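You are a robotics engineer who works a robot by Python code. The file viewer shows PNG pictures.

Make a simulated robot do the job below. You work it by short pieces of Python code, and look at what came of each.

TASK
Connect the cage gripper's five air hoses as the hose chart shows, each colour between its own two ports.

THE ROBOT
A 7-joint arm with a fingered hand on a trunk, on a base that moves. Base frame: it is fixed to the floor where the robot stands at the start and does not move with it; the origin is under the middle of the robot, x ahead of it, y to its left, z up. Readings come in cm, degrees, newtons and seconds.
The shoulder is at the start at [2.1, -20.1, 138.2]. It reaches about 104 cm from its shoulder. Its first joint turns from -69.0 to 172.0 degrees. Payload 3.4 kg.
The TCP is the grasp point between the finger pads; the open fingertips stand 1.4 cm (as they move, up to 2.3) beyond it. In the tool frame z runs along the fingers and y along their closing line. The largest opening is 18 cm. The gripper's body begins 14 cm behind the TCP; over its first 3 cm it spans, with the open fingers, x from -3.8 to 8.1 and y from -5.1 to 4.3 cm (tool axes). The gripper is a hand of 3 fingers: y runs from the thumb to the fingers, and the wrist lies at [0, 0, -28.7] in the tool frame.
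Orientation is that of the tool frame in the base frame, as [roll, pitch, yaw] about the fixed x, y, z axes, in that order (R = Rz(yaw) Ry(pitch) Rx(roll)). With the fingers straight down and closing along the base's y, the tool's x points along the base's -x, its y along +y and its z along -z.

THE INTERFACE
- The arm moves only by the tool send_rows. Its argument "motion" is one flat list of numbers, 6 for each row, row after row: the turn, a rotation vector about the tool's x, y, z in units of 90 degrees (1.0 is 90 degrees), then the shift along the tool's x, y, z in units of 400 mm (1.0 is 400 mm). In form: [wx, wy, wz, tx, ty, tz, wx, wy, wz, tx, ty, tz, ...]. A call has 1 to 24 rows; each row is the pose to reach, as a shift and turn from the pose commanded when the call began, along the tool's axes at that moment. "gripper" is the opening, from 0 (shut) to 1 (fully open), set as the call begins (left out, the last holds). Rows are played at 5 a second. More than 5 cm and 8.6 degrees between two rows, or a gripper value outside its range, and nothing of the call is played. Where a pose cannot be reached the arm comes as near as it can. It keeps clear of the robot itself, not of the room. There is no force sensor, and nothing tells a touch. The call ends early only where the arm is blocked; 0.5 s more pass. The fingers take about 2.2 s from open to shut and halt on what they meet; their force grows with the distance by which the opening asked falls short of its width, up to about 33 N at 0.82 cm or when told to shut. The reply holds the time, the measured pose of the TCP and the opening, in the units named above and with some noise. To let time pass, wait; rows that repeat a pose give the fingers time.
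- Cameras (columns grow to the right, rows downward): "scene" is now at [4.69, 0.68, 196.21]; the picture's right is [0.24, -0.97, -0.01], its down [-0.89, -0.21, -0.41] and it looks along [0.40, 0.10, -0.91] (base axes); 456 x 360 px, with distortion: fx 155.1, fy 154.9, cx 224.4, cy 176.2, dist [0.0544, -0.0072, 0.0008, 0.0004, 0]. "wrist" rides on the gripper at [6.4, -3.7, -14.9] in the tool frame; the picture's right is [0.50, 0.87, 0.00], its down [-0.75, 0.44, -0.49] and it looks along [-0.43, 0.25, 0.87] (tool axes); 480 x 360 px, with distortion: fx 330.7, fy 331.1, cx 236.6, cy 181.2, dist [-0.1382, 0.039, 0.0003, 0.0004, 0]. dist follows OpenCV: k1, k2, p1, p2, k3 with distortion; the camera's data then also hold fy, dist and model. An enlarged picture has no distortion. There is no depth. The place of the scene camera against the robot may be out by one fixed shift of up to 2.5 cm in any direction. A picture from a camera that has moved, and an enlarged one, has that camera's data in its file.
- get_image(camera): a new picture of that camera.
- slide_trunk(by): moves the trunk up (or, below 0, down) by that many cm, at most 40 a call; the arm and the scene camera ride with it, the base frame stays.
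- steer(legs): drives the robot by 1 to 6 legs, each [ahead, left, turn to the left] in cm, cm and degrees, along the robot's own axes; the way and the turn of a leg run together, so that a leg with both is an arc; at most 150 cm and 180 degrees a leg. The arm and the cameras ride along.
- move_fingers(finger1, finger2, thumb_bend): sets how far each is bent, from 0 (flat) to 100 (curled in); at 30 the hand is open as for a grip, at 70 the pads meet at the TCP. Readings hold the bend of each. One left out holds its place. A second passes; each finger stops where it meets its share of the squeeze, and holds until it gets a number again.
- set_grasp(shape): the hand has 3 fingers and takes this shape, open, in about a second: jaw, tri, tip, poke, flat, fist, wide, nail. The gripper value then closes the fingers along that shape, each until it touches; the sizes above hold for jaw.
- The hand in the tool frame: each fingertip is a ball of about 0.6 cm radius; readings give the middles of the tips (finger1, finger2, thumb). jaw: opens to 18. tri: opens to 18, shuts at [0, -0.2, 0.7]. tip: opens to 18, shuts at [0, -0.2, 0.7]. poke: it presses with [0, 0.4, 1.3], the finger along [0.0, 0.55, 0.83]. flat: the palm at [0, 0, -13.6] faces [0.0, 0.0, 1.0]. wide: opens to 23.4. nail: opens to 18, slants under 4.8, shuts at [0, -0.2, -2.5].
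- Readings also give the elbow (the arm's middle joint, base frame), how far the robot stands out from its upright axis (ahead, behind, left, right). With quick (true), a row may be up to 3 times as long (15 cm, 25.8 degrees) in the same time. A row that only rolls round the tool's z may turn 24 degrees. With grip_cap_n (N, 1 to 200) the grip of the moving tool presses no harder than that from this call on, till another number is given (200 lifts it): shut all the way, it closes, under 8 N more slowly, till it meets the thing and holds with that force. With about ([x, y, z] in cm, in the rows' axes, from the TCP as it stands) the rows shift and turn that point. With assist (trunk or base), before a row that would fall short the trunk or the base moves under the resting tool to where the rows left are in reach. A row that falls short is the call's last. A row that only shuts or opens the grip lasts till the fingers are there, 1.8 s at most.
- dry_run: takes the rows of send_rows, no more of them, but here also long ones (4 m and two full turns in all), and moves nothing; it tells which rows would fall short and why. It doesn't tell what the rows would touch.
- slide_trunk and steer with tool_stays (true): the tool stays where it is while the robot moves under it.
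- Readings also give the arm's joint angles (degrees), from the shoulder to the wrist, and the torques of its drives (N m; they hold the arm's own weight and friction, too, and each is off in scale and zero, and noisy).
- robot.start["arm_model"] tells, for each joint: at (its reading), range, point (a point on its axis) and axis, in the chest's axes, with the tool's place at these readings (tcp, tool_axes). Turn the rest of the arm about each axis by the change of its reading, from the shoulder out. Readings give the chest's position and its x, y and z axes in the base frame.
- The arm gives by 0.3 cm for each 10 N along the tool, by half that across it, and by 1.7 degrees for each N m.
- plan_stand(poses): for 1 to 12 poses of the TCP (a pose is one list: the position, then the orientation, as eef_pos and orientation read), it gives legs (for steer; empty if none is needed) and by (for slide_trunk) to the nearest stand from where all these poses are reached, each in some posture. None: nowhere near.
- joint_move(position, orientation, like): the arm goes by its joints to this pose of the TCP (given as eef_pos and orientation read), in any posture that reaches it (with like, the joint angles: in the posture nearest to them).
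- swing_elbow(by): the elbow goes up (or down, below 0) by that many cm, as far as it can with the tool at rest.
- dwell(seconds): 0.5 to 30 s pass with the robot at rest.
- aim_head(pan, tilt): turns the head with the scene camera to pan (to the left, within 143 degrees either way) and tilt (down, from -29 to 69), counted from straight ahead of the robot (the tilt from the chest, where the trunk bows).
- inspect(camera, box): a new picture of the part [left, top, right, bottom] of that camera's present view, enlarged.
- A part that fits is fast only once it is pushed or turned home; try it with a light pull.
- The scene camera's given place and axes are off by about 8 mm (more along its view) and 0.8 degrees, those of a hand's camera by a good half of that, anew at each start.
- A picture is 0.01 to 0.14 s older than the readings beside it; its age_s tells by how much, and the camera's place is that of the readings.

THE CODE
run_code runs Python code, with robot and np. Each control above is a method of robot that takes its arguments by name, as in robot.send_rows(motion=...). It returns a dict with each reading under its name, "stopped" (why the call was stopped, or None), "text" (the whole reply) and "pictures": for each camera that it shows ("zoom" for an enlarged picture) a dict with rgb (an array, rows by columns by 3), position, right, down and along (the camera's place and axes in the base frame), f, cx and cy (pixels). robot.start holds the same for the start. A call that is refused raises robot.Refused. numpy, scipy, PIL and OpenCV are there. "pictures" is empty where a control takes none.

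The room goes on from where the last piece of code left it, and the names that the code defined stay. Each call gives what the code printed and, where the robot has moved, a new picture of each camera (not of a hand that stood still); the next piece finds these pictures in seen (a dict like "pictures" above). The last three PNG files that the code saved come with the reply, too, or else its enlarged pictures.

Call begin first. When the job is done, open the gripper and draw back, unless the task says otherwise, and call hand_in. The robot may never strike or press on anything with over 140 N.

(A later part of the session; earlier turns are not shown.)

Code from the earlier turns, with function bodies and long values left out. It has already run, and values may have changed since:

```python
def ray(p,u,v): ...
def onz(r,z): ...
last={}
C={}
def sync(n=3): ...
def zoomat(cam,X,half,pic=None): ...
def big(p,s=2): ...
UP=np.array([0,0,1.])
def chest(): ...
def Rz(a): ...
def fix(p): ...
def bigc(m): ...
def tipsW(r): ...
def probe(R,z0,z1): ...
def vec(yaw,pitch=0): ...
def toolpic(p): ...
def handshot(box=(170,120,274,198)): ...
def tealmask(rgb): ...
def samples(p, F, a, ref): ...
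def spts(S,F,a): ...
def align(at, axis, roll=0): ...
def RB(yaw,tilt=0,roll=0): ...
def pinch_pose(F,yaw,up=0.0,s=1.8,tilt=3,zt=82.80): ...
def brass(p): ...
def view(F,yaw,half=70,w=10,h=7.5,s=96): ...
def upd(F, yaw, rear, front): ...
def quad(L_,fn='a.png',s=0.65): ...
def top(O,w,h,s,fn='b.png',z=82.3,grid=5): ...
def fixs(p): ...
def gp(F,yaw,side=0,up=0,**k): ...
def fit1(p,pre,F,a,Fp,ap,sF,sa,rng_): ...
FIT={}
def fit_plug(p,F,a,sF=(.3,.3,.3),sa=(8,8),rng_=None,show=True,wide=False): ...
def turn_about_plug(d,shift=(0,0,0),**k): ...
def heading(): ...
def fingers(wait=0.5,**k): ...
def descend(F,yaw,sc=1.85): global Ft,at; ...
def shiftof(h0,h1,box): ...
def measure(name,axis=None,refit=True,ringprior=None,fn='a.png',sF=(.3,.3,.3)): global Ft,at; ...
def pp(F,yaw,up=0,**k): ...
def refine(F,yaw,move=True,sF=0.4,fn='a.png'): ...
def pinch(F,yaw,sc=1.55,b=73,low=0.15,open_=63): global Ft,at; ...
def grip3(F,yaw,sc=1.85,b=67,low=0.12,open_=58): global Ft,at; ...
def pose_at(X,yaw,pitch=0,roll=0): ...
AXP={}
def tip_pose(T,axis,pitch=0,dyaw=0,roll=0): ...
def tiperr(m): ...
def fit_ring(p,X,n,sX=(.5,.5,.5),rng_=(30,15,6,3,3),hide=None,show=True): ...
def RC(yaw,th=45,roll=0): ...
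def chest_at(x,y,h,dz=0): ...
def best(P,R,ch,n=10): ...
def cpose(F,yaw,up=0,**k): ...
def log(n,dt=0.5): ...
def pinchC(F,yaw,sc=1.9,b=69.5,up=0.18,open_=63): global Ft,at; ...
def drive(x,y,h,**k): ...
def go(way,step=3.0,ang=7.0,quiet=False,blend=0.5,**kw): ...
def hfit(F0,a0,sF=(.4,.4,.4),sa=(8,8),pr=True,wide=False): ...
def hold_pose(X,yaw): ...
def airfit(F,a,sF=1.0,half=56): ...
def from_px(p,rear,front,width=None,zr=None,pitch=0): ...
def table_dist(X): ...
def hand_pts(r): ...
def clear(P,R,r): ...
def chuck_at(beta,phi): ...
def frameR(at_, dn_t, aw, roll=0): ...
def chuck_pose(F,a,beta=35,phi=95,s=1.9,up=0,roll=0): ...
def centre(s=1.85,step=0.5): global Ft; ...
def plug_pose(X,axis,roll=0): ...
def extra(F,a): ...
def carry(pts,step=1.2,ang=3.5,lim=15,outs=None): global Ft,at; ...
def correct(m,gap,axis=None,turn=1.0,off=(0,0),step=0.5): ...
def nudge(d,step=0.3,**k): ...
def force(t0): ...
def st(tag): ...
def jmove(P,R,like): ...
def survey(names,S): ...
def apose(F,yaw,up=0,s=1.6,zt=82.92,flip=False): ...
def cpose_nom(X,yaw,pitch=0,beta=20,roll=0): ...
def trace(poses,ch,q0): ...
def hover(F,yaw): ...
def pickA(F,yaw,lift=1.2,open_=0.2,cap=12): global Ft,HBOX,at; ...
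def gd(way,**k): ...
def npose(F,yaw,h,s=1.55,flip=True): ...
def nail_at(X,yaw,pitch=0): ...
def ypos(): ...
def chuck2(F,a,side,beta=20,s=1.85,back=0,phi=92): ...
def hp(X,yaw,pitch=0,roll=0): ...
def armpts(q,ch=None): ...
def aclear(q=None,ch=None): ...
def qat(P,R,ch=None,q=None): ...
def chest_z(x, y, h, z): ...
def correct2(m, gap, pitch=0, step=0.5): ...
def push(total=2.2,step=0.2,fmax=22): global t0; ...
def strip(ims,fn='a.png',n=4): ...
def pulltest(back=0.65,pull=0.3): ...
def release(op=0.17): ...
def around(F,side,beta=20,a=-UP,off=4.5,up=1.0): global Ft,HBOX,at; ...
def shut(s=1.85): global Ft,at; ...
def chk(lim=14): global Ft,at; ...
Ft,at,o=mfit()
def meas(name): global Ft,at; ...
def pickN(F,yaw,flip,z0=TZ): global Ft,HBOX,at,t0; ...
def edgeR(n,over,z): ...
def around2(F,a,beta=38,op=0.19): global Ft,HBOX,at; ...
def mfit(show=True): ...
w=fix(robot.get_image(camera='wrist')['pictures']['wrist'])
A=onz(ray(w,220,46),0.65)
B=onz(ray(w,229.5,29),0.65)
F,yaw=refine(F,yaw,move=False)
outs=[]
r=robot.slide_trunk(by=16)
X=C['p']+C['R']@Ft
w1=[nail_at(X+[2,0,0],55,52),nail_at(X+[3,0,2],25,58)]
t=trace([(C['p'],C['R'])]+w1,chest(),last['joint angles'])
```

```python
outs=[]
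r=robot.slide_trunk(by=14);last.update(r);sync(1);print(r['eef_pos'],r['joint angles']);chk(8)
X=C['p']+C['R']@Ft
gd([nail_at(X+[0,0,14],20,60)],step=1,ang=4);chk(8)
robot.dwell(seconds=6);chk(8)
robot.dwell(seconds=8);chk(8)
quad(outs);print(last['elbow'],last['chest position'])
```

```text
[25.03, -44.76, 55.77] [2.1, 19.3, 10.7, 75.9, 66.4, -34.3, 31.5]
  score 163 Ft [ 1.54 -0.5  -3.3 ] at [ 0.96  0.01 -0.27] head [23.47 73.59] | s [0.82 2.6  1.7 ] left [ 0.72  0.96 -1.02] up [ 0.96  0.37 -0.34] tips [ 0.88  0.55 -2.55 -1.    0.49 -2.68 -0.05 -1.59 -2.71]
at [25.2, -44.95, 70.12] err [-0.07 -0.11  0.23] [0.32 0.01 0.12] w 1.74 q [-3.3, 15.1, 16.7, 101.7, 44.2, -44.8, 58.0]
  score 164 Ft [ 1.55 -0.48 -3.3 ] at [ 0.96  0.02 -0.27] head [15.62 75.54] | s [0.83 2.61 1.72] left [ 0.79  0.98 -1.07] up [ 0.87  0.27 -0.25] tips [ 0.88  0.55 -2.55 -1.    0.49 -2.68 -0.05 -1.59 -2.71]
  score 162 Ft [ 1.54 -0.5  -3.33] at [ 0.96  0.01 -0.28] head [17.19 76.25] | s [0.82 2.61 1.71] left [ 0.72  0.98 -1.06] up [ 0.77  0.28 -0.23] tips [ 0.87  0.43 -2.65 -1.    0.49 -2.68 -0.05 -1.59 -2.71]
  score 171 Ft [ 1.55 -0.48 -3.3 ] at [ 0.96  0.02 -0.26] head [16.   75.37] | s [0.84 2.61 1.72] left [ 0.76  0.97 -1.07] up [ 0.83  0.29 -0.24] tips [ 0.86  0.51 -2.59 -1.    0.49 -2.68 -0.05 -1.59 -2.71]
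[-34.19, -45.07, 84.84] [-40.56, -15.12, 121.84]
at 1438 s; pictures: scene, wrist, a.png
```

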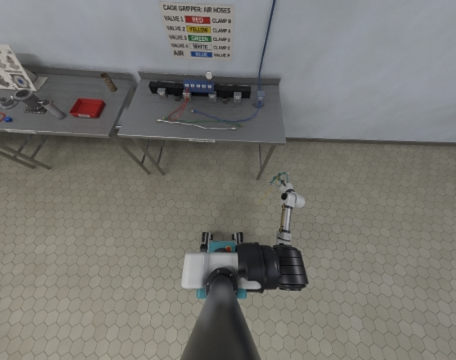

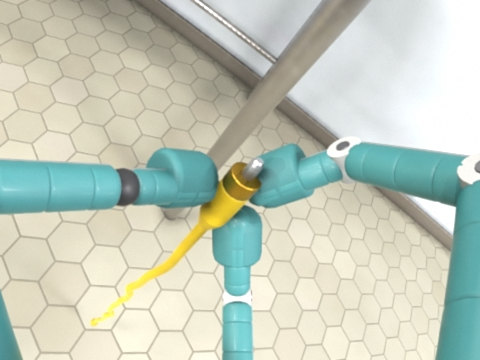

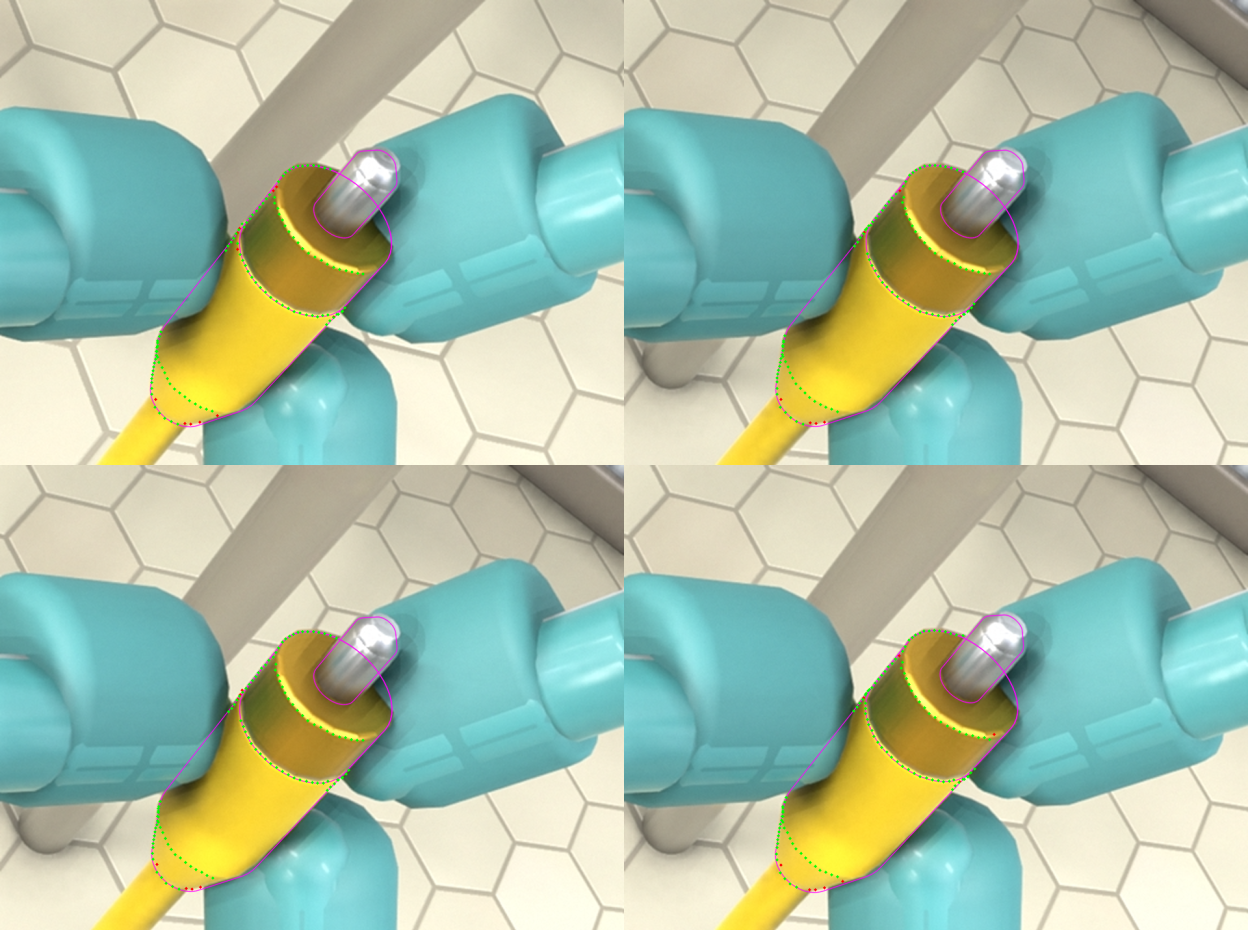

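```python
outs=[]
drive(-52,-22,10,tool_stays=True)
r=robot.swing_elbow(by=18);last.update(r);sync(1);print(r['stopped'],r['joint angles'],r['elbow'])
X=C['p']+C['R']@Ft
gd([nail_at([24,-42,102],16,58)],step=1.2,ang=4);print(last['elbow']);chk(8)
r=robot.swing_elbow(by=8);last.update(r);sync(1);print(r['stopped'],r['joint angles'],r['elbow'])
drive(-60,35,10);chk(8)
drive(-60,88,10);chk(8);print(C['p']+C['R']@Ft)
quad(outs)
```

```text
base [-51.9, -21.82, 10.5] None tcp [25.25, -45.14, 69.88]
None [63.6, -17.8, 96.9, 81.3, 0.7, -71.6, -11.6] [-14.46, -26.55, 103.16]
at [26.13, -41.9, 99.03] err [0.09 0.02 0.1 ] [-0.18 -0.15 -0.14] w 1.71 q [112.9, -24.2, 118.6, 102.4, -40.9, -66.7, -13.6]
[-13.27, -21.86, 133.05]
  score 163 Ft [ 1.52 -0.43 -3.44] at [ 0.95  0.01 -0.33] head [13.65 77.06] | s [0.87 2.57 1.67] left [ 0.83  0.9  -1.11] up [ 0.84  0.23 -0.11] tips [ 0.88  0.59 -2.61 -0.93  0.47 -2.62  0.02 -1.55 -2.7 ]
None [126.4, -10.2, 139.2, 101.2, -47.4, -53.8, -31.3] [-13.27, -30.37, 141.51]
base [-60.11, 34.45, 10.1] None tcp [18.05, 13.93, 99.02]
  score 153 Ft [ 1.49 -0.42 -3.47] at [ 0.94  0.02 -0.34] head [11.37 77.71] | s [0.85 2.55 1.66] left [ 0.83  0.91 -1.12] up [ 0.86  0.24 -0.07] tips [ 0.88  0.59 -2.61 -0.93  0.47 -2.62  0.02 -1.55 -2.7 ]
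base [-60.29, 89.47, 9.9] None tcp [17.76, 67.86, 98.84]
  score 146 Ft [ 1.48 -0.41 -3.49] at [ 0.94  0.02 -0.35] head [ 9.27 78.51] | s [0.84 2.54 1.66] left [ 0.82  0.91 -1.12] up [ 0.86  0.22 -0.08] tips [ 0.88  0.59 -2.61 -0.93  0.47 -2.62  0.02 -1.55 -2.7 ]
[ 15.43  67.7  102.  ]
at 1469 s; pictures: scene, wrist, a.png
```

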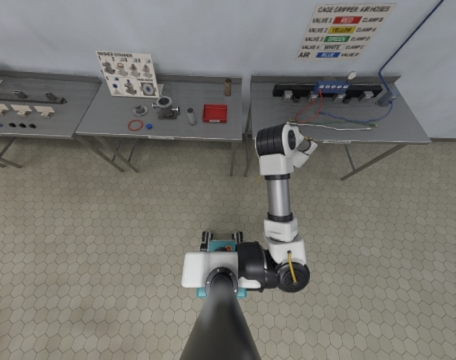

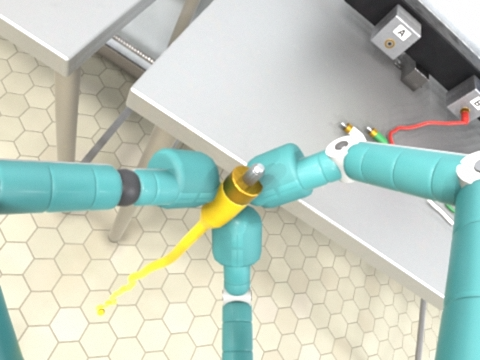

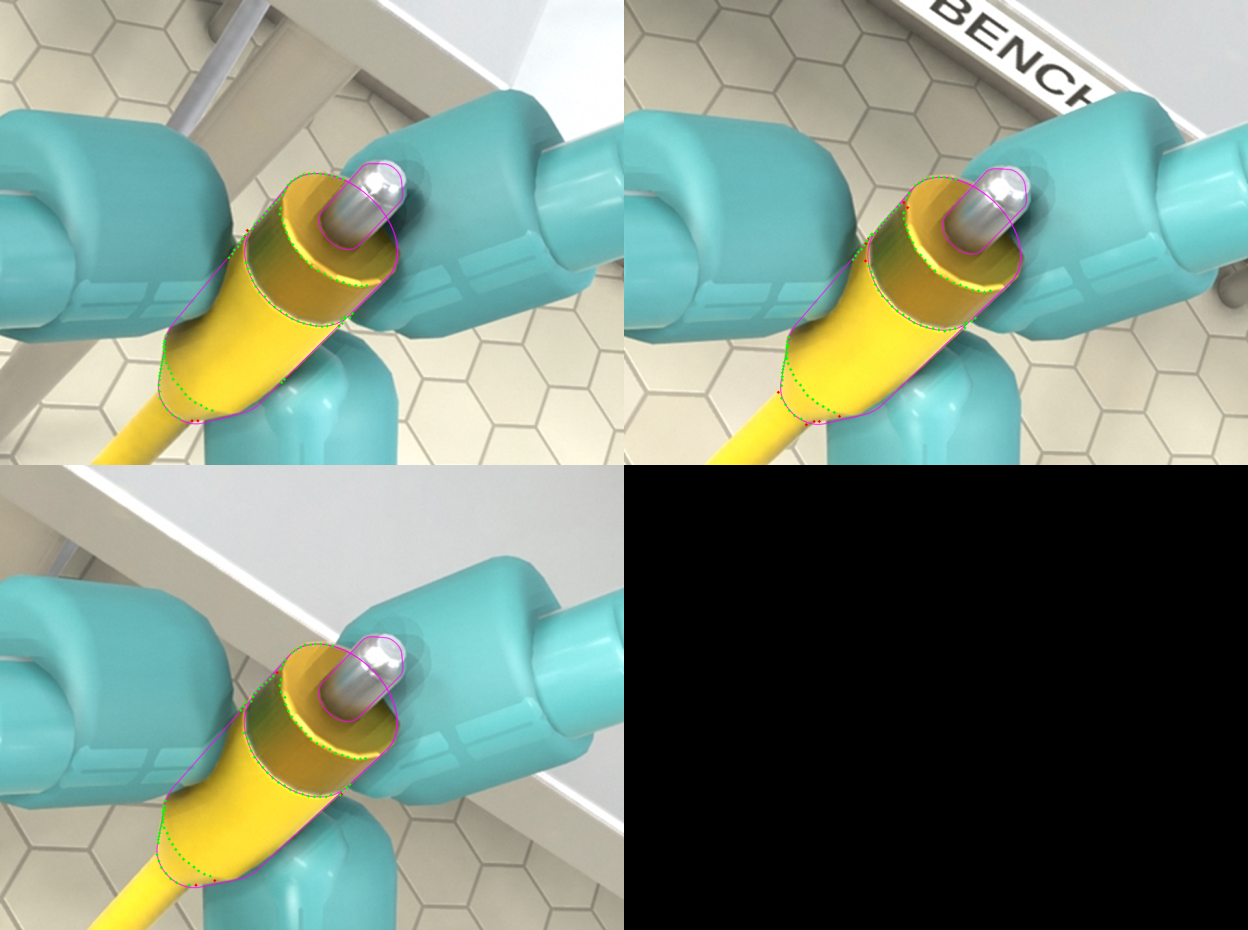

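```python
outs=[]
def leg(a,l=0):
    r=robot.steer(legs=[[float(a),float(l),0]]);last.update(r);sync(1);print('base',r['robot x, y, heading'],r['stopped'],'X',C['p']+C['R']@Ft)
gd([nail_at([17,69,107],12,58)],step=1.2,ang=4)
leg(21,-1);chk(8)
X=C['p']+C['R']@Ft;gd([nail_at(X+[4,0,0],12,45)],step=1,ang=4,quiet=True)
leg(12,-1)
X=C['p']+C['R']@Ft;gd([nail_at(X+[3,0,-2],12,28)],step=1,ang=4);chk(8)
leg(12,-1)
X=C['p']+C['R']@Ft;gd([nail_at(X+[1,0,-6],12,18)],step=1,ang=4);chk(8)
quad(outs);zz=top([55,68],70,80,9)
```

```text
at [19.31, 69.44, 103.83] err [ 0.1   0.39 -0.07] [-0.1  -0.02 -0.37] w 1.73 q [131.8, -13.7, 140.1, 99.9, -51.7, -46.4, -22.6]
base [-39.77, 91.33, 9.5] None X [ 37.37  71.46 107.04]
  score 147 Ft [ 1.48 -0.39 -3.45] at [ 0.94  0.02 -0.34] head [ 5.38 77.54] | s [0.82 2.52 1.65] left [ 0.86  0.91 -1.14] up [ 0.78  0.15 -0.01] tips [ 0.88  0.59 -2.61 -0.93  0.47 -2.62  0.02 -1.55 -2.7 ]
base [-27.78, 92.6, 9.5] None X [ 53.5   72.58 107.05]
at [56.77, 72.22, 101.43] err [-0.12 -0.05  0.12] [ 0.13 -0.18  0.15] w 1.76 q [116.4, -14.6, 128.6, 59.8, -107.2, -54.4, 46.3]
  score 145 Ft [ 1.51 -0.41 -3.57] at [ 0.94  0.03 -0.34] head [ 9.85 48.15] | s [0.82 2.56 1.72] left [-0.83 -0.97  1.1 ] up [-0.6   0.02 -0.27] tips [ 0.91  0.41 -2.73 -0.94  0.49 -2.72  0.02 -1.55 -2.7 ]
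base [-15.89, 93.76, 9.8] None X [ 68.38  73.85 105.2 ]
at [69.16, 73.43, 95.24] err [ 0.01  0.05 -0.11] [-0.09 -0.02 -0.03] w 1.69 q [106.1, -10.5, 124.5, 43.9, -113.2, -62.8, 58.7]
  score 137 Ft [ 1.47 -0.37 -3.47] at [ 0.94  0.04 -0.34] head [ 9.37 38.08] | s [0.86 2.48 1.67] left [-0.96 -0.94  1.12] up [-0.66  0.01 -0.19] tips [ 0.85  0.57 -2.57 -0.9   0.48 -2.64  0.02 -1.55 -2.7 ]
at 1501 s; pictures: scene, wrist, a.png, b.png
```

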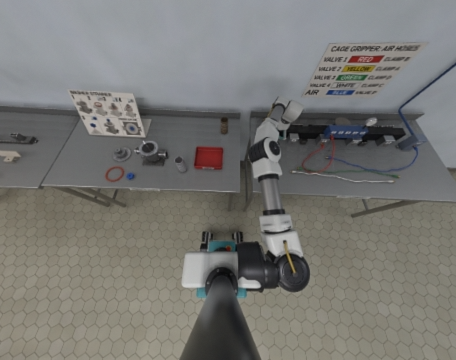

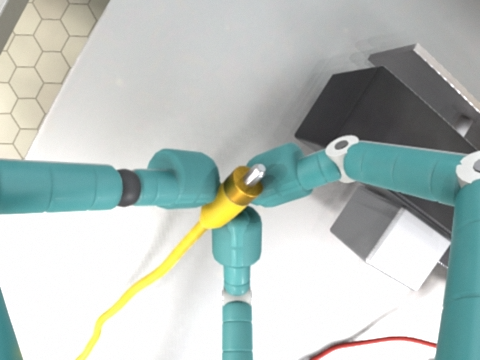

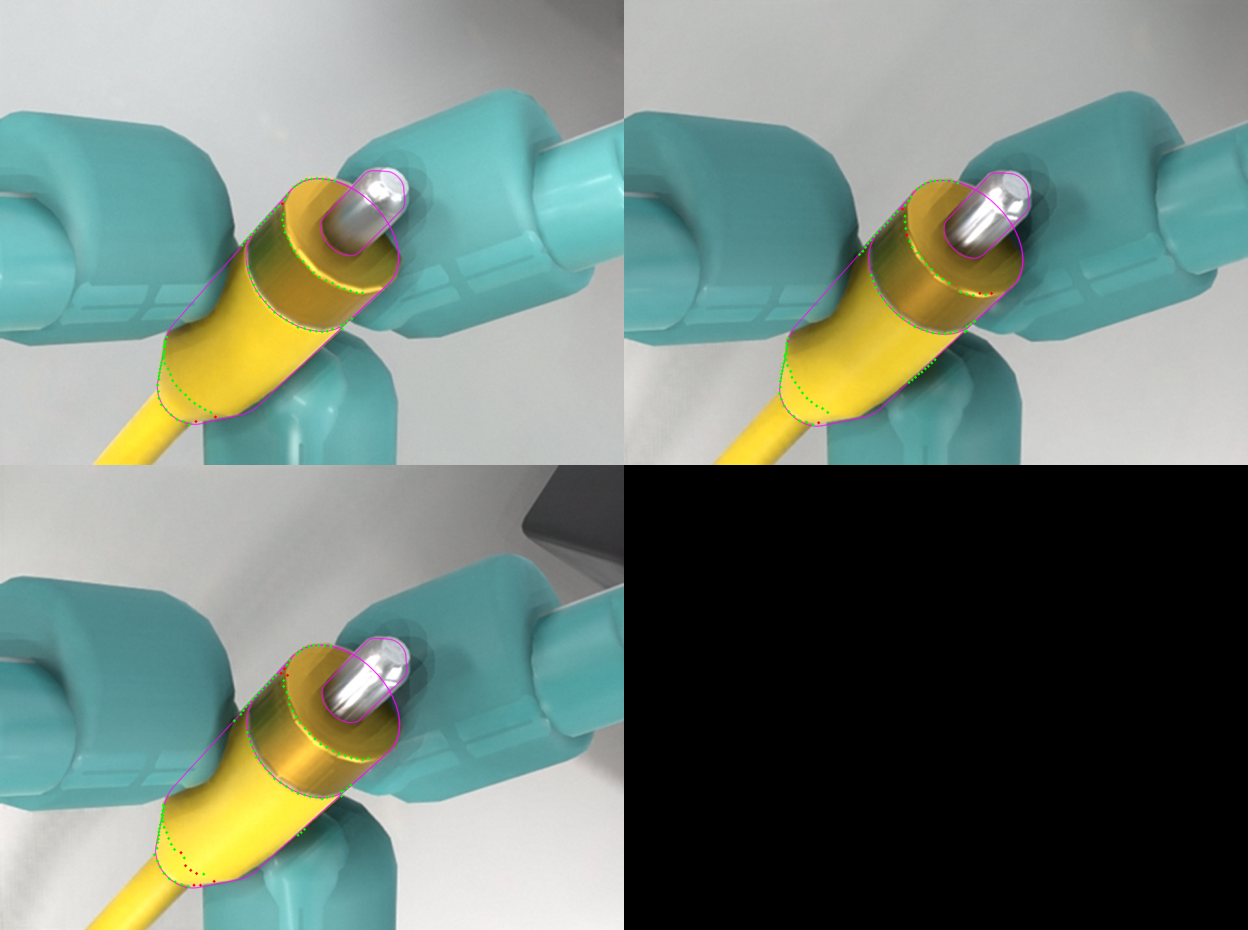

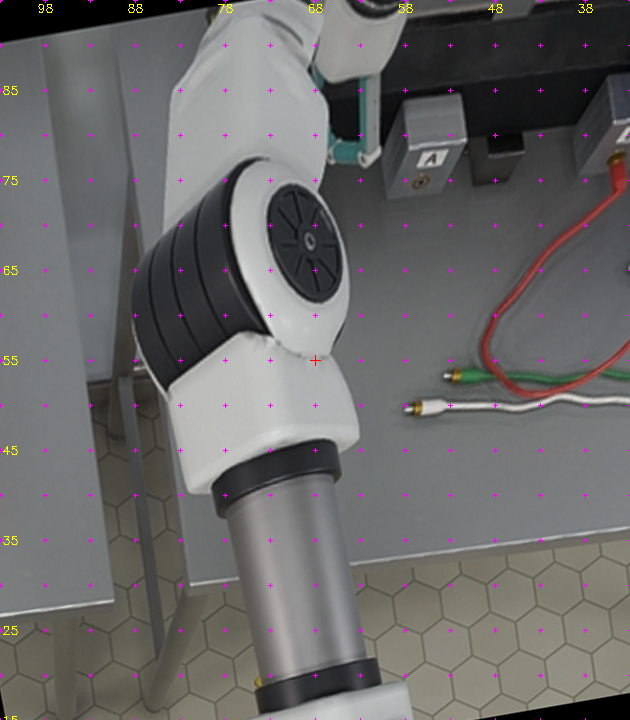

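```python
outs=[]
gd([nail_at([70,76,96],12,18)],step=1,ang=4,quiet=True)
fin=nail_at([86.7,80,85.3],12,16)
for b in[(-8,78,30),(-6,80,28),(-5,76,32)]:
    ch=chest_z(*b,121);q=qat(C['p'],C['R'],ch);q2=qat(*fin,ch,q[0]);print(b,q,q2)
r=robot.steer(legs=[[4,-8,10]],tool_stays=True);last.update(r);sync(1);print(r['stopped'],r['robot x, y, heading'],r['joint angles'],r['eef_pos'])
x0,y0,h0=r['robot x, y, heading'];d=Rz(-h0-5)@np.array([-7-x0,79-y0,0])
r=robot.steer(legs=[[float(d[0]),float(d[1]),10]],tool_stays=True);last.update(r);sync(1);print(r['stopped'],r['robot x, y, heading'],r['joint angles'],r['eef_pos'])
chk(8);robot.aim_head(pan=-15,tilt=65)
zz=top([55,68],70,80,9)
```

```text
(-8, 78, 30) (array([ 115.85,  -17.51,  125.69,   80.57, -104.88,  -52.78,   50.97]), np.float64(0.0), 5, array([ 31.64,  88.81, 133.14])) (array([  87.39,    9.38,  121.8 ,    8.5 , -119.73,  -62.95,   91.34]), np.float64(29.67), 7, array([ 42.38,  72.44, 114.52]))
(-6, 80, 28) (array([ 117.48,  -19.4 ,  126.82,   84.52, -103.49,  -52.25,   47.04]), np.float64(0.0), 4, array([ 32.82,  90.24, 133.96])) (array([  88.17,    6.59,  121.38,   13.59, -117.65,  -61.46,   87.09]), np.float64(0.0), 12, array([ 43.46,  75.96, 115.5 ]))
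(-5, 76, 32) (array([ 118.01,  -20.39,  126.48,   87.65, -102.79,  -51.45,   48.91]), np.float64(0.0), 3, array([ 32.43,  89.3 , 134.22])) (array([  91.26,    2.88,  121.45,   25.84, -115.46,  -58.52,   83.57]), np.float64(0.0), 24, array([ 43.83,  77.86, 117.5 ]))
None [-9.63, 87.51, 19.6] [110.1, -16.8, 126.4, 69.6, -106.2, -54.4, 49.9] [69.6, 75.37, 92.31]
None [-7.44, 78.53, 29.8] [113.2, -18.3, 126.0, 81.2, -103.5, -51.8, 50.1] [69.84, 75.33, 92.43]
  score 135 Ft [ 1.46 -0.42 -3.51] at [ 0.93  0.03 -0.36] head [ 9.88 38.75] | s [0.79 2.49 1.67] left [-0.82 -0.97  1.09] up [-0.68  0.01 -0.22] tips [ 0.94  0.4  -2.61 -0.9   0.48 -2.64  0.02 -1.55 -2.7 ]
at 1513 s; pictures: scene, wrist, b.png
```

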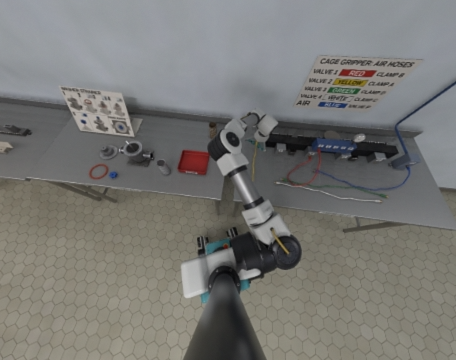

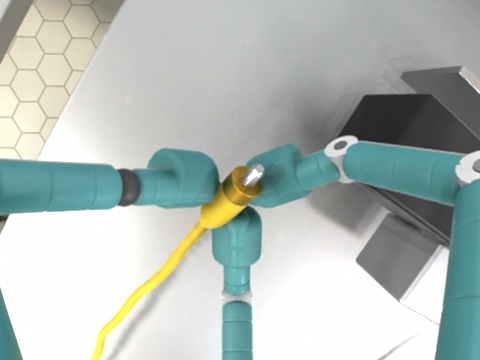

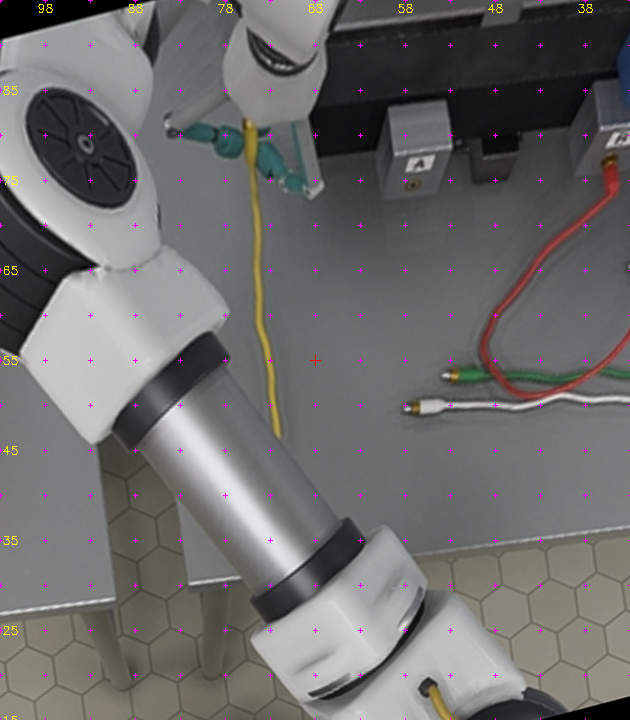

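```python
outs=[]
r=robot.slide_trunk(by=-5,tool_stays=True);last.update(r);sync(1);print(r['joint angles'],r['chest position'])
gd([nail_at([79,79,90],12,18),nail_at([85.5,80,86.5],12,18)],step=0.8,ang=4);chk(8);print(last['elbow'],aclear())
robot.dwell(seconds=1)
z0=zoomat('scene',[27,70,80],34);quad([big(z0),outs[0]])
zz=top([55,68],70,80,9)
```

```text
[119.3, -20.1, 123.5, 83.9, -105.0, -56.0, 49.9] [-4.58, 79.66, 118.29]
at [85.44, 79.55, 82.58] err [ 0.15  0.02 -0.13] [0.17 0.14 0.16] w 1.68 q [95.9, -0.6, 117.4, 31.2, -110.7, -59.3, 78.7]
  score 132 Ft [ 1.48 -0.38 -3.47] at [ 0.94  0.04 -0.33] head [ 9.37 37.36] | s [0.83 2.48 1.67] left [-0.8  -0.95  1.12] up [-0.56 -0.02 -0.21] tips [ 0.84  0.41 -2.68 -0.9   0.48 -2.64  0.02 -1.55 -2.7 ]
[40.99, 80.26, 117.26] 23.0
at 1524 s; pictures: scene, wrist, a.png, b.png
```

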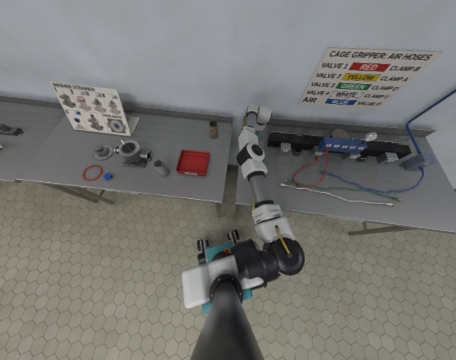

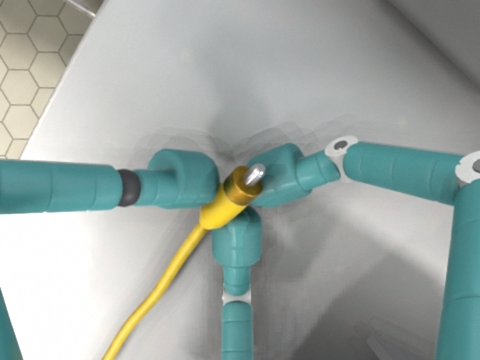

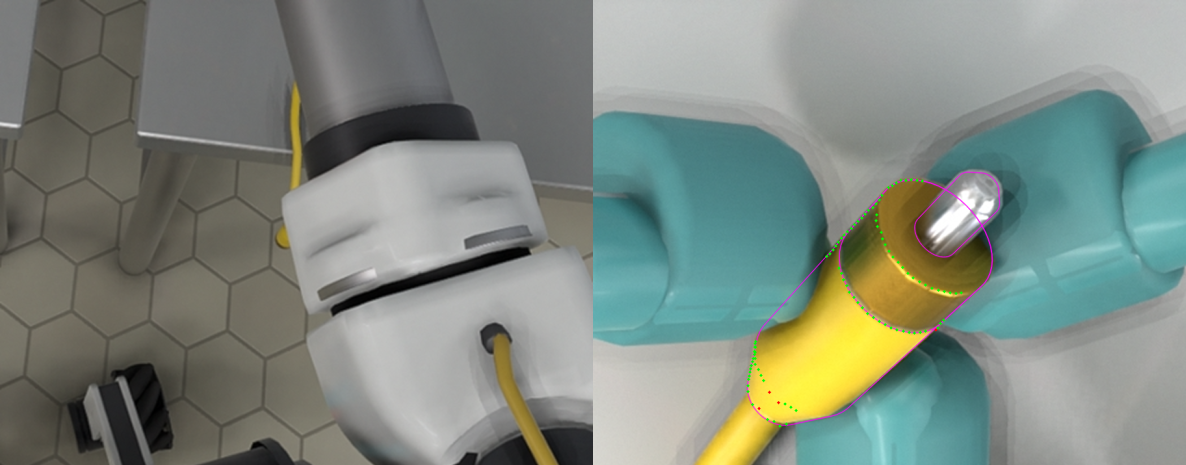

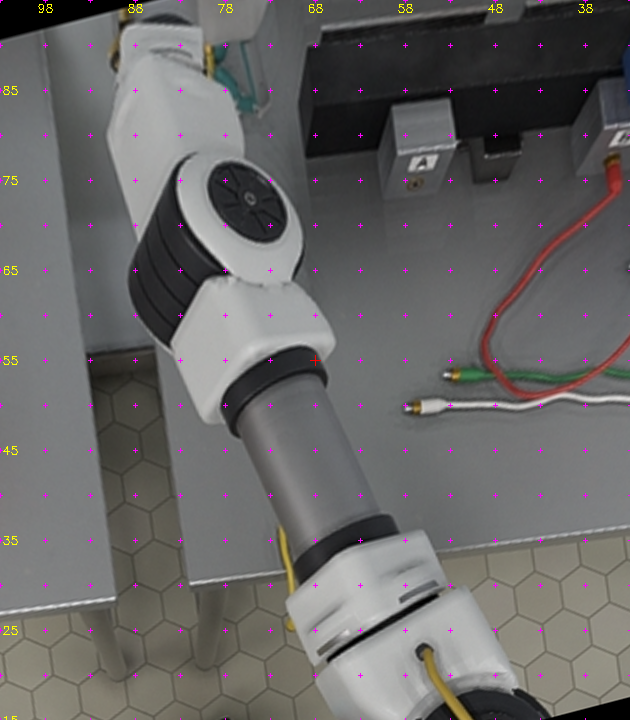

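```python
gd([nail_at([87.2,80.2,85.4],12,18)],step=0.5,ang=4);print(tipsW(last)[:,2])
robot.dwell(seconds=1);z0=zoomat('scene',[27,70,80],34)
robot.send_rows(motion=[0]*6,gripper=0.2);robot.dwell(seconds=1.5)
w0=robot.get_image(camera='wrist')['pictures']['wrist']
gd((C['p']+[-2,0,8],C['R']),step=1,quiet=True);robot.dwell(seconds=2);z1=zoomat('scene',[27,70,80],34)
w=robot.get_image(camera='wrist')['pictures']['wrist']
quad([big(z0),big(z1),big(w0),big(w)])
```

```text
at [87.02, 79.9, 81.65] err [0.07 0.14 0.01] [0.17 0.14 0.16] w 1.68 q [92.1, 4.7, 116.0, 18.8, -112.2, -61.3, 85.3]
[84.46 83.88 84.23]
at 1535 s; pictures: scene, wrist, a.png
```

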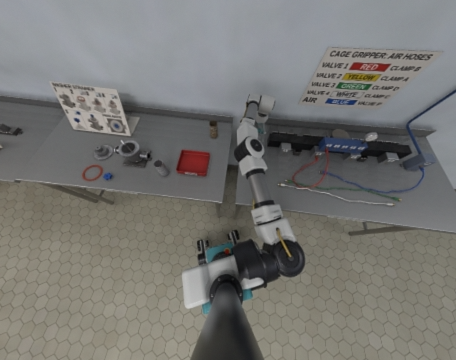

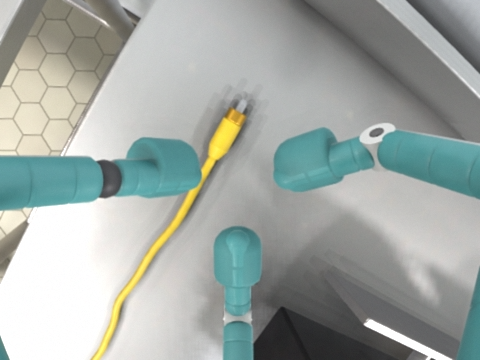

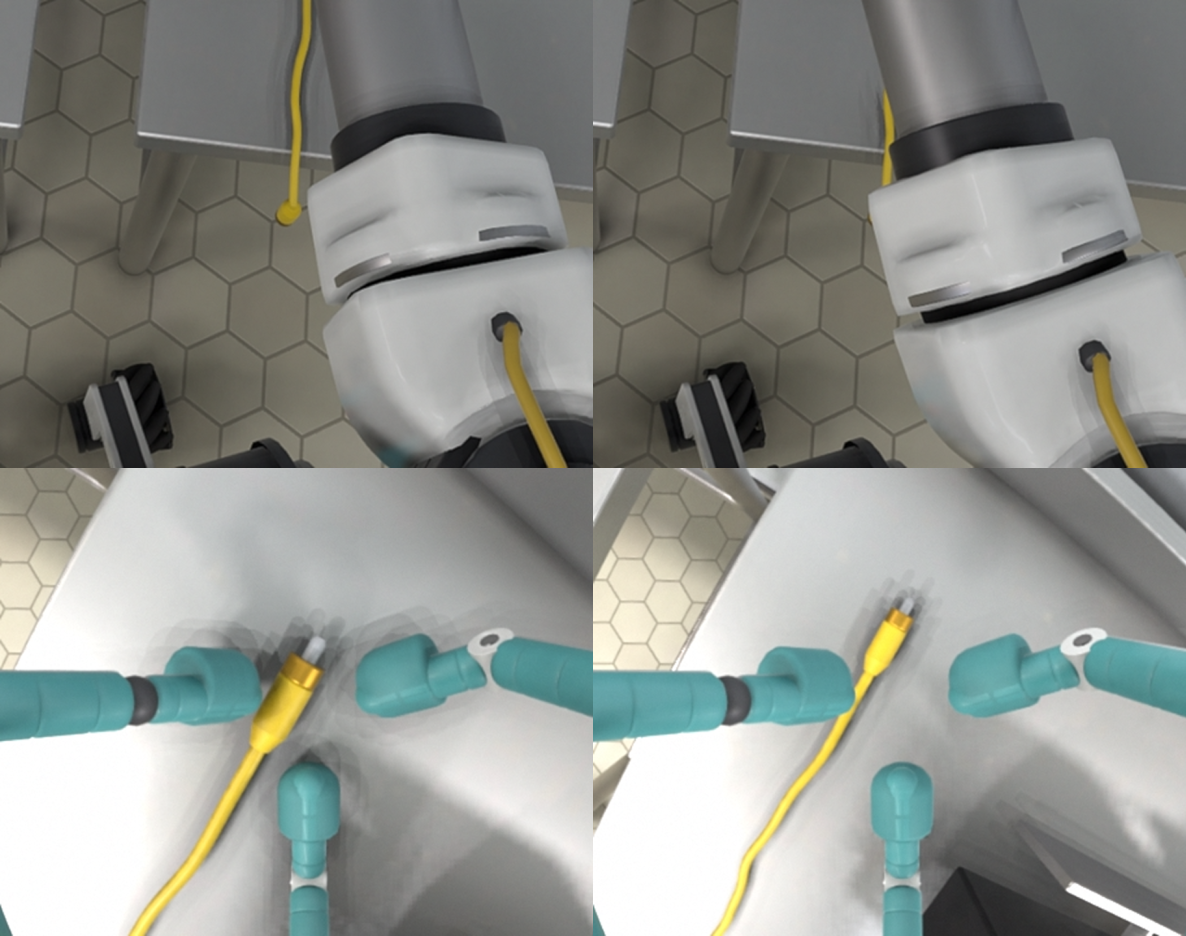

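```python
gd((np.array([78,78,108.]),C['R']))
r=robot.steer(legs=[[-50,15,0],[0,0,-20]]);last.update(r);sync(1);print(r['stopped'],r['robot x, y, heading'],r['eef_pos'])
robot.aim_head(pan=0,tilt=65)
robot.set_grasp(shape='jaw');robot.send_rows(motion=[0]*6,gripper=0.22)
r=robot.slide_trunk(by=5);last.update(r);sync(1)
x0,y0,h0=r['robot x, y, heading']
g0=chuck2(np.array([27,70.5,77.75]),-UP,vec(8),20)
jmove(np.array([x0+58,y0-8,104.]),g0[1],[85,55,-90,125,65,-88,85])
```

```text
at [77.86, 77.92, 107.9] err [-0.14 -0.08 -0.1 ] [-0.14 -0.01 -0.02] w 3.59 q [121.4, -12.3, 115.0, 55.8, -115.7, -73.3, 68.9]
None [-57.72, 66.94, 10.1] [22.48, 37.45, 107.7]
target q [108.  56. -93. 131.  83. -87.  75.] 0.0 13
None [105.4, 55.4, -89.8, 131.4, 82.1, -89.0, 76.4] [-21.51, 22.7, 126.43]
at 1556 s; pictures: scene, wrist
```

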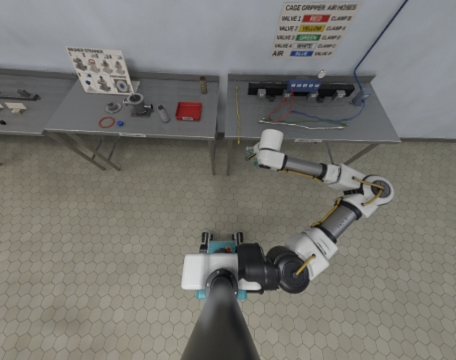

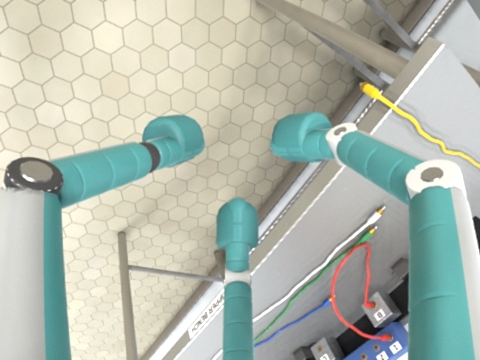

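```python
w=fix(robot.get_image(camera='wrist')['pictures']['wrist']);A=onz(ray(w,379,96),81.2);print(A)
drive(-34,68,10)
F=np.array([27.0,70.3,77.7]);side=vec(8)
P,R=chuck2(F,-UP,side,20);gd((P+np.array([-6,0,7]),R));print(aclear())
F,a,o,v=airfit(F,-UP,1.2)
if FIT['score']>120: outs=[o]+around(F,side)
else: outs=[o]
quad(outs)
```

```text
[28.2  70.06 81.2 ]
base [-33.85, 68.36, 10.1] None tcp [23.78, 59.76, 103.89]
at [20.88, 70.31, 87.05] err [ 0.13  0.05 -0.2 ] [-0.03  0.08 -0.08] w 3.94 q [89.1, 40.1, -101.8, 128.9, 58.1, -82.5, 93.4]
32.1
fit: n 158 inl 146 score 166 sd [0.07 0.02 0.09] [0.2  0.26]
F [28.5  69.58 77.42] head [-18.91 -61.99]
clear 0.3 22.8
fit: n 140 inl 131 score 155 sd [0.04 0.01 0.04] [0.18 0.39]
F [27.63 69.99 78.25] head [-12.66 -87.11]
  score 199 Ft [-0.18  0.59  3.23] at [-0.01 -0.31  0.95] head [-22.02 -87.94] | s [2.65 2.64 1.5 ] left [ 2.26 -2.05 -0.56] up [-0.49  0.25 -3.78] tips [ 2.15  1.32  0.7  -2.22  1.32  0.68 -0.07 -2.57  0.62]
[-0.16  1.17  0.72]
  score 233 Ft [ 0.01 -0.62  2.5 ] at [-0.01 -0.31  0.95] head [-24.17 -87.97] | s [2.33 2.32 1.18] left [ 2.31 -2.   -0.5 ] up [ 0.9   1.64 -2.39] tips [ 2.15  1.32  0.7  -2.22  1.32  0.68 -0.07 -2.57  0.62]
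at 1568 s; pictures: scene, wrist, a.png
```

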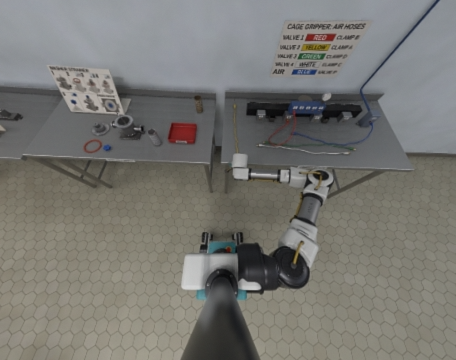

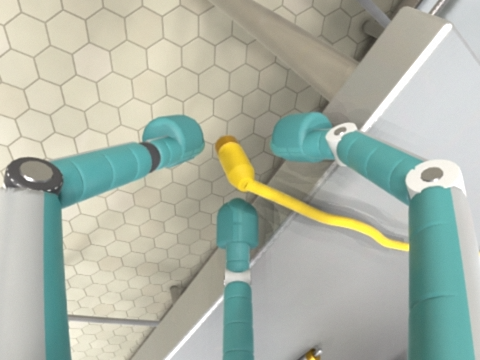

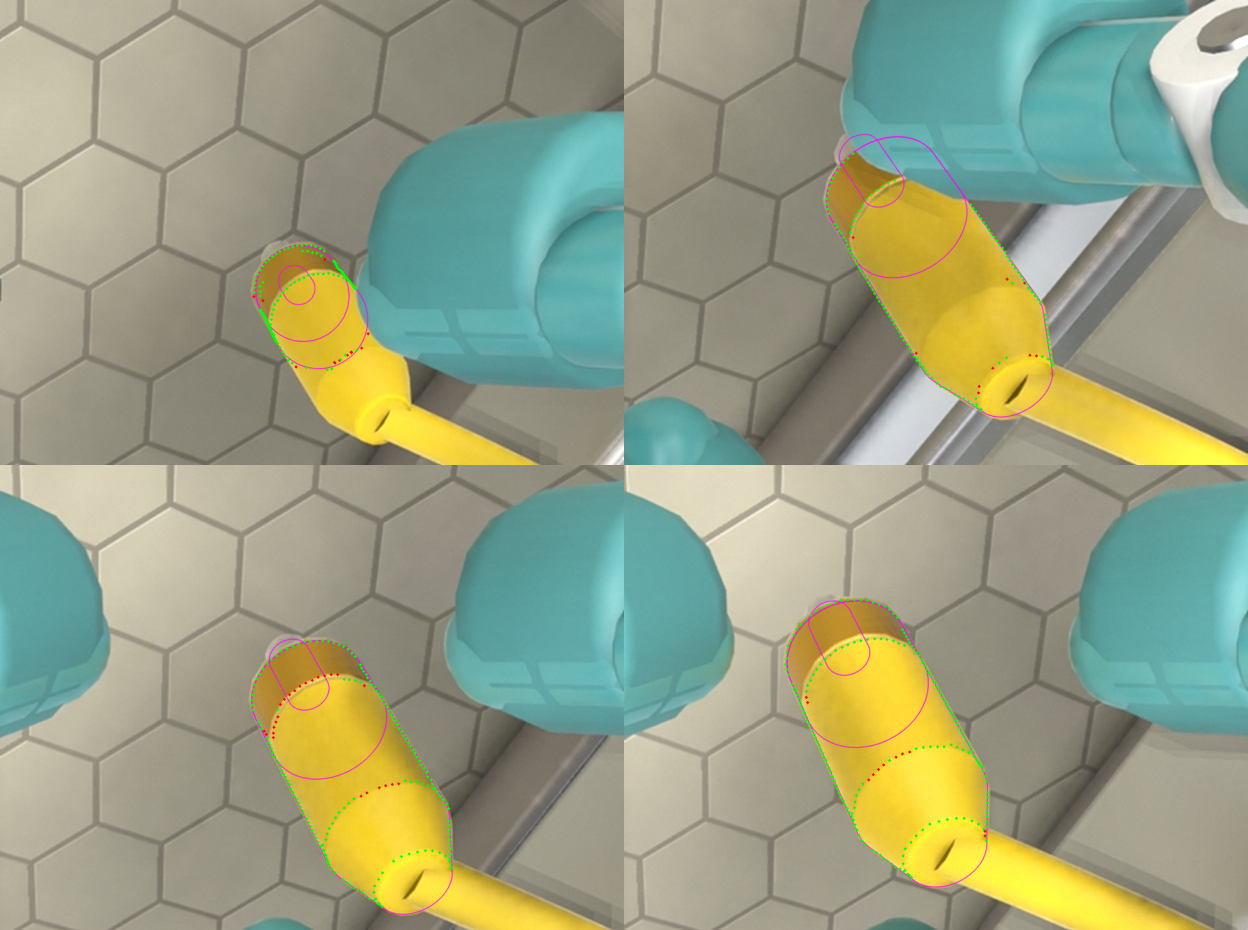

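```python
def vee():
    T=np.array(last['fingertips']);e=np.array([0,1.,0]);e=e-at*(at@e);e/=np.linalg.norm(e);d=(T-Ft)@e
    g=(T[:2].mean(0)-T[2])@e;w_=T[0,0]-T[1,0];print('   V: fingers %.2f thumb %.2f  spread %.2f width %.2f beta %.0f'%(d[:2].mean(),d[2],g,w_,np.degrees(np.arccos(at[2]))));return g,w_
def chkc(lim=14):
    chk(lim);g,w_=vee()
    if g<1.33 or w_>2.12: quad(outs[-4:]);raise RuntimeError('shallow grip')
outs=[shut()];vee()
gd((C['p']+np.array([-0.5,0,3]),C['R']),step=0.8,quiet=True);chkc()
quad(outs)
```

```text
[ 0.02 -0.04 -0.  ]
   t 1571.8 [68.0, 68.0, 68.0] [[0.98, 0.63, 0.76], [-0.88, 0.52, 0.68], [0.06, -0.89, 0.61]]
   t 1573.4 [68.0, 68.0, 68.0] [[1.12, 0.65, 0.74], [-0.88, 0.62, 0.66], [0.06, -0.89, 0.61]]
score 119 [ 0.12 -0.25  2.62] [ 0.02 -0.22  0.97]
   V: fingers 0.43 thumb -1.08  spread 1.51 width 2.00 beta 13
  score 116 Ft [ 0.12 -0.18  2.66] at [ 0.02 -0.2   0.98] head [ 11.91 -81.57] | s [2.03 2.14 1.87] left [ 1.1  -0.88 -0.21] up [ 0.25  0.55 -1.08] tips [ 1.12  0.65  0.74 -0.88  0.62  0.66  0.06 -0.89  0.61]
   V: fingers 0.41 thumb -1.10  spread 1.51 width 2.00 beta 12
at 1576 s; pictures: scene, wrist, a.png
```

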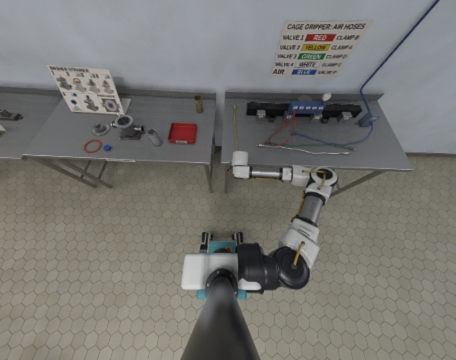

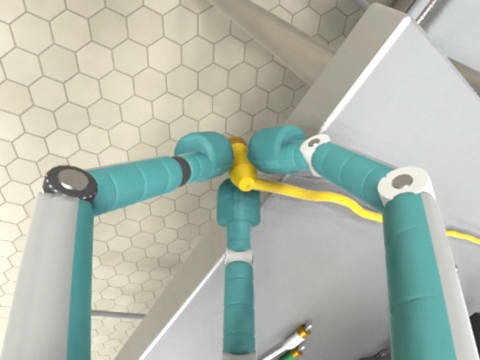

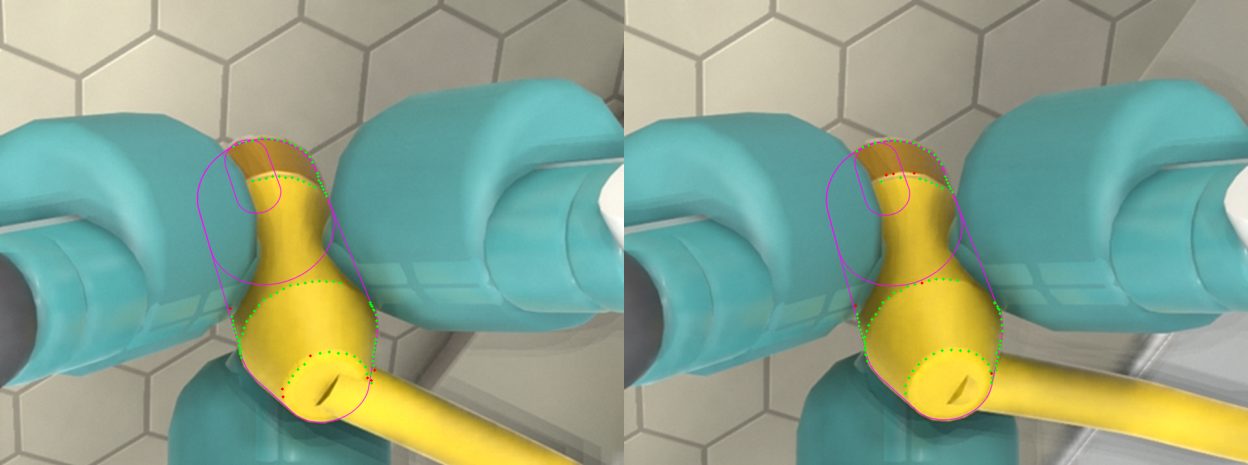

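```python
gd((C['p']+np.array([0.5,0,-2.6]),C['R']),step=0.8,quiet=True)
outs=[]
r=robot.move_fingers(finger1=73,finger2=73,thumb_bend=68.6);last.update(r);print(r['bend'],r['fingertips']);log(4)
chk();vee();quad(outs)
```

```text
[67.0, 67.0, 68.0] [[1.03, 0.75, 0.75], [-0.98, 0.61, 0.73], [-0.02, -1.26, 0.82]]
   t 1578.9 [67.0, 67.0, 68.0] [[1.03, 0.75, 0.75], [-1.16, 0.58, 0.8], [-0.02, -1.26, 0.82]]
  score 133 Ft [ 0.09 -0.32  2.82] at [ 0.02 -0.22  0.98] head [ 13.64 -82.65] | s [2.23 2.19 1.75] left [ 1.08 -1.1  -0.3 ] up [ 0.42  0.64 -1.32] tips [ 1.03  0.75  0.75 -1.16  0.58  0.8  -0.02 -1.26  0.82]
   V: fingers 0.52 thumb -1.35  spread 1.87 width 2.19 beta 13
at 1581 s; pictures: scene, wrist, a.png
```

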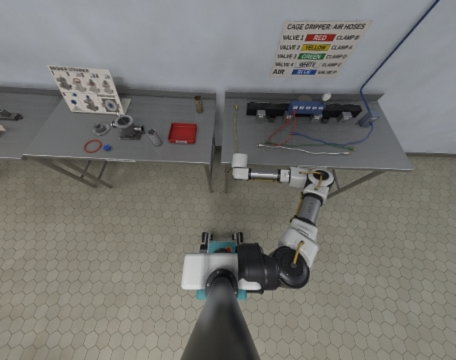

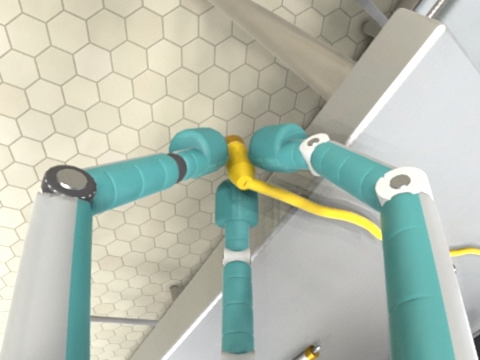

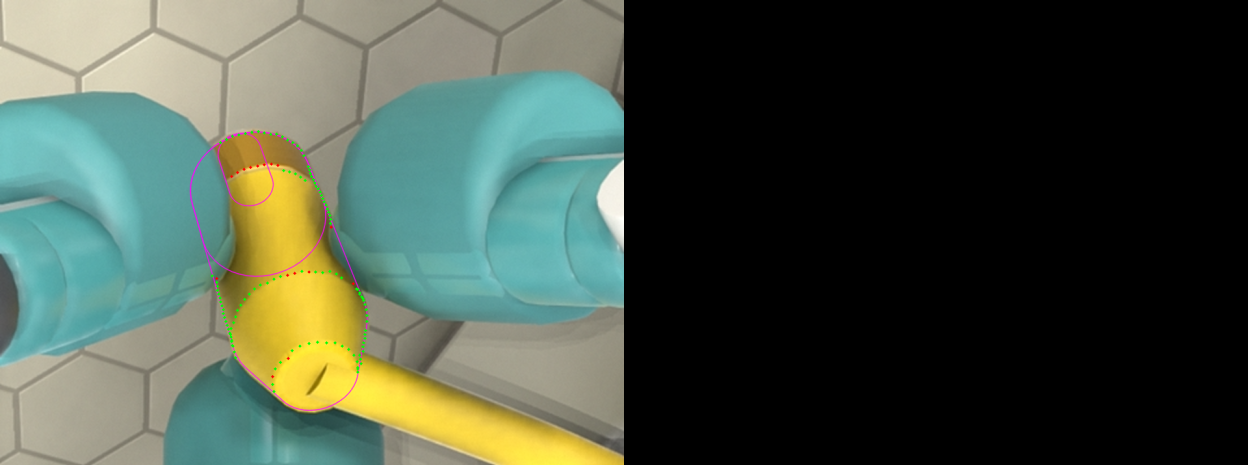

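```python
robot.send_rows(motion=[0]*6,gripper=0.2);robot.dwell(seconds=2);log(1);AXP.clear()
Ft,at,o=hfit(Ft,chuck_at(20,92),wide=True);print(centre());robot.dwell(seconds=0.5)
Ft,at,o=hfit(Ft,at,wide=True)
def shut(s=1.85,cap=8,bias=0.1):
    global Ft,at
    centre(s)
    if bias: go((C['p']+C['R']@[0,bias,0],C['R']),quiet=True)
    robot.send_rows(motion=[0]*6,gripper=0.14);robot.dwell(seconds=0.5)
    robot.send_rows(motion=[0]*6,gripper=0,grip_cap_n=cap);log(6)
    AXP.update(on=1);Ft,at,o=mfit(False);print('score',round(FIT['score']),Ft,at);vee();return o
outs=[o,shut()]
gd((C['p']+np.array([-0.5,0,3]),C['R']),step=0.8,quiet=True);chkc()
quad(outs)
```

```text
t 1585.0 [62.0, 62.0, 62.0] [[2.09, 1.18, 0.68], [-2.13, 1.25, 0.64], [0.05, -2.48, 0.68]]
  score 228 Ft [ 0.08 -0.77  3.02] at [ 0.   -0.33  0.94] head [-32.69 -89.19] | s [2.84 2.92 1.64] left [ 2.17 -1.98 -0.43] up [ 0.71  1.47 -2.35] tips [ 2.09  1.18  0.68 -2.13  1.25  0.64  0.05 -2.48  0.68]
[ 0.07 -0.16  0.52]
  score 216 Ft [-0.02 -0.59  2.56] at [-0.   -0.32  0.95] head [-23.88 -88.71] | s [2.35 2.41 1.17] left [ 2.26 -1.89 -0.34] up [ 0.7   1.46 -2.37] tips [ 2.09  1.18  0.68 -2.13  1.25  0.64  0.05 -2.48  0.68]
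   t 1591.7 [68.0, 68.0, 67.0] [[0.88, 0.48, 0.71], [-0.96, 0.5, 0.72], [0.0, -1.22, 0.72]]
score 130 [-0.   -0.41  2.56] [-0.01 -0.19  0.98]
   V: fingers 0.53 thumb -1.15  spread 1.68 width 1.84 beta 11
  score 124 Ft [-0.   -0.42  2.56] at [-0.01 -0.18  0.98] head [  2.79 -80.6 ] | s [1.99 1.97 1.66] left [ 0.94 -0.87 -0.21] up [ 0.39  0.72 -1.11] tips [ 0.88  0.48  0.71 -0.96  0.5   0.72  0.   -1.22  0.72]
   V: fingers 0.55 thumb -1.13  spread 1.68 width 1.84 beta 11
at 1596 s; pictures: scene, wrist, a.png
```

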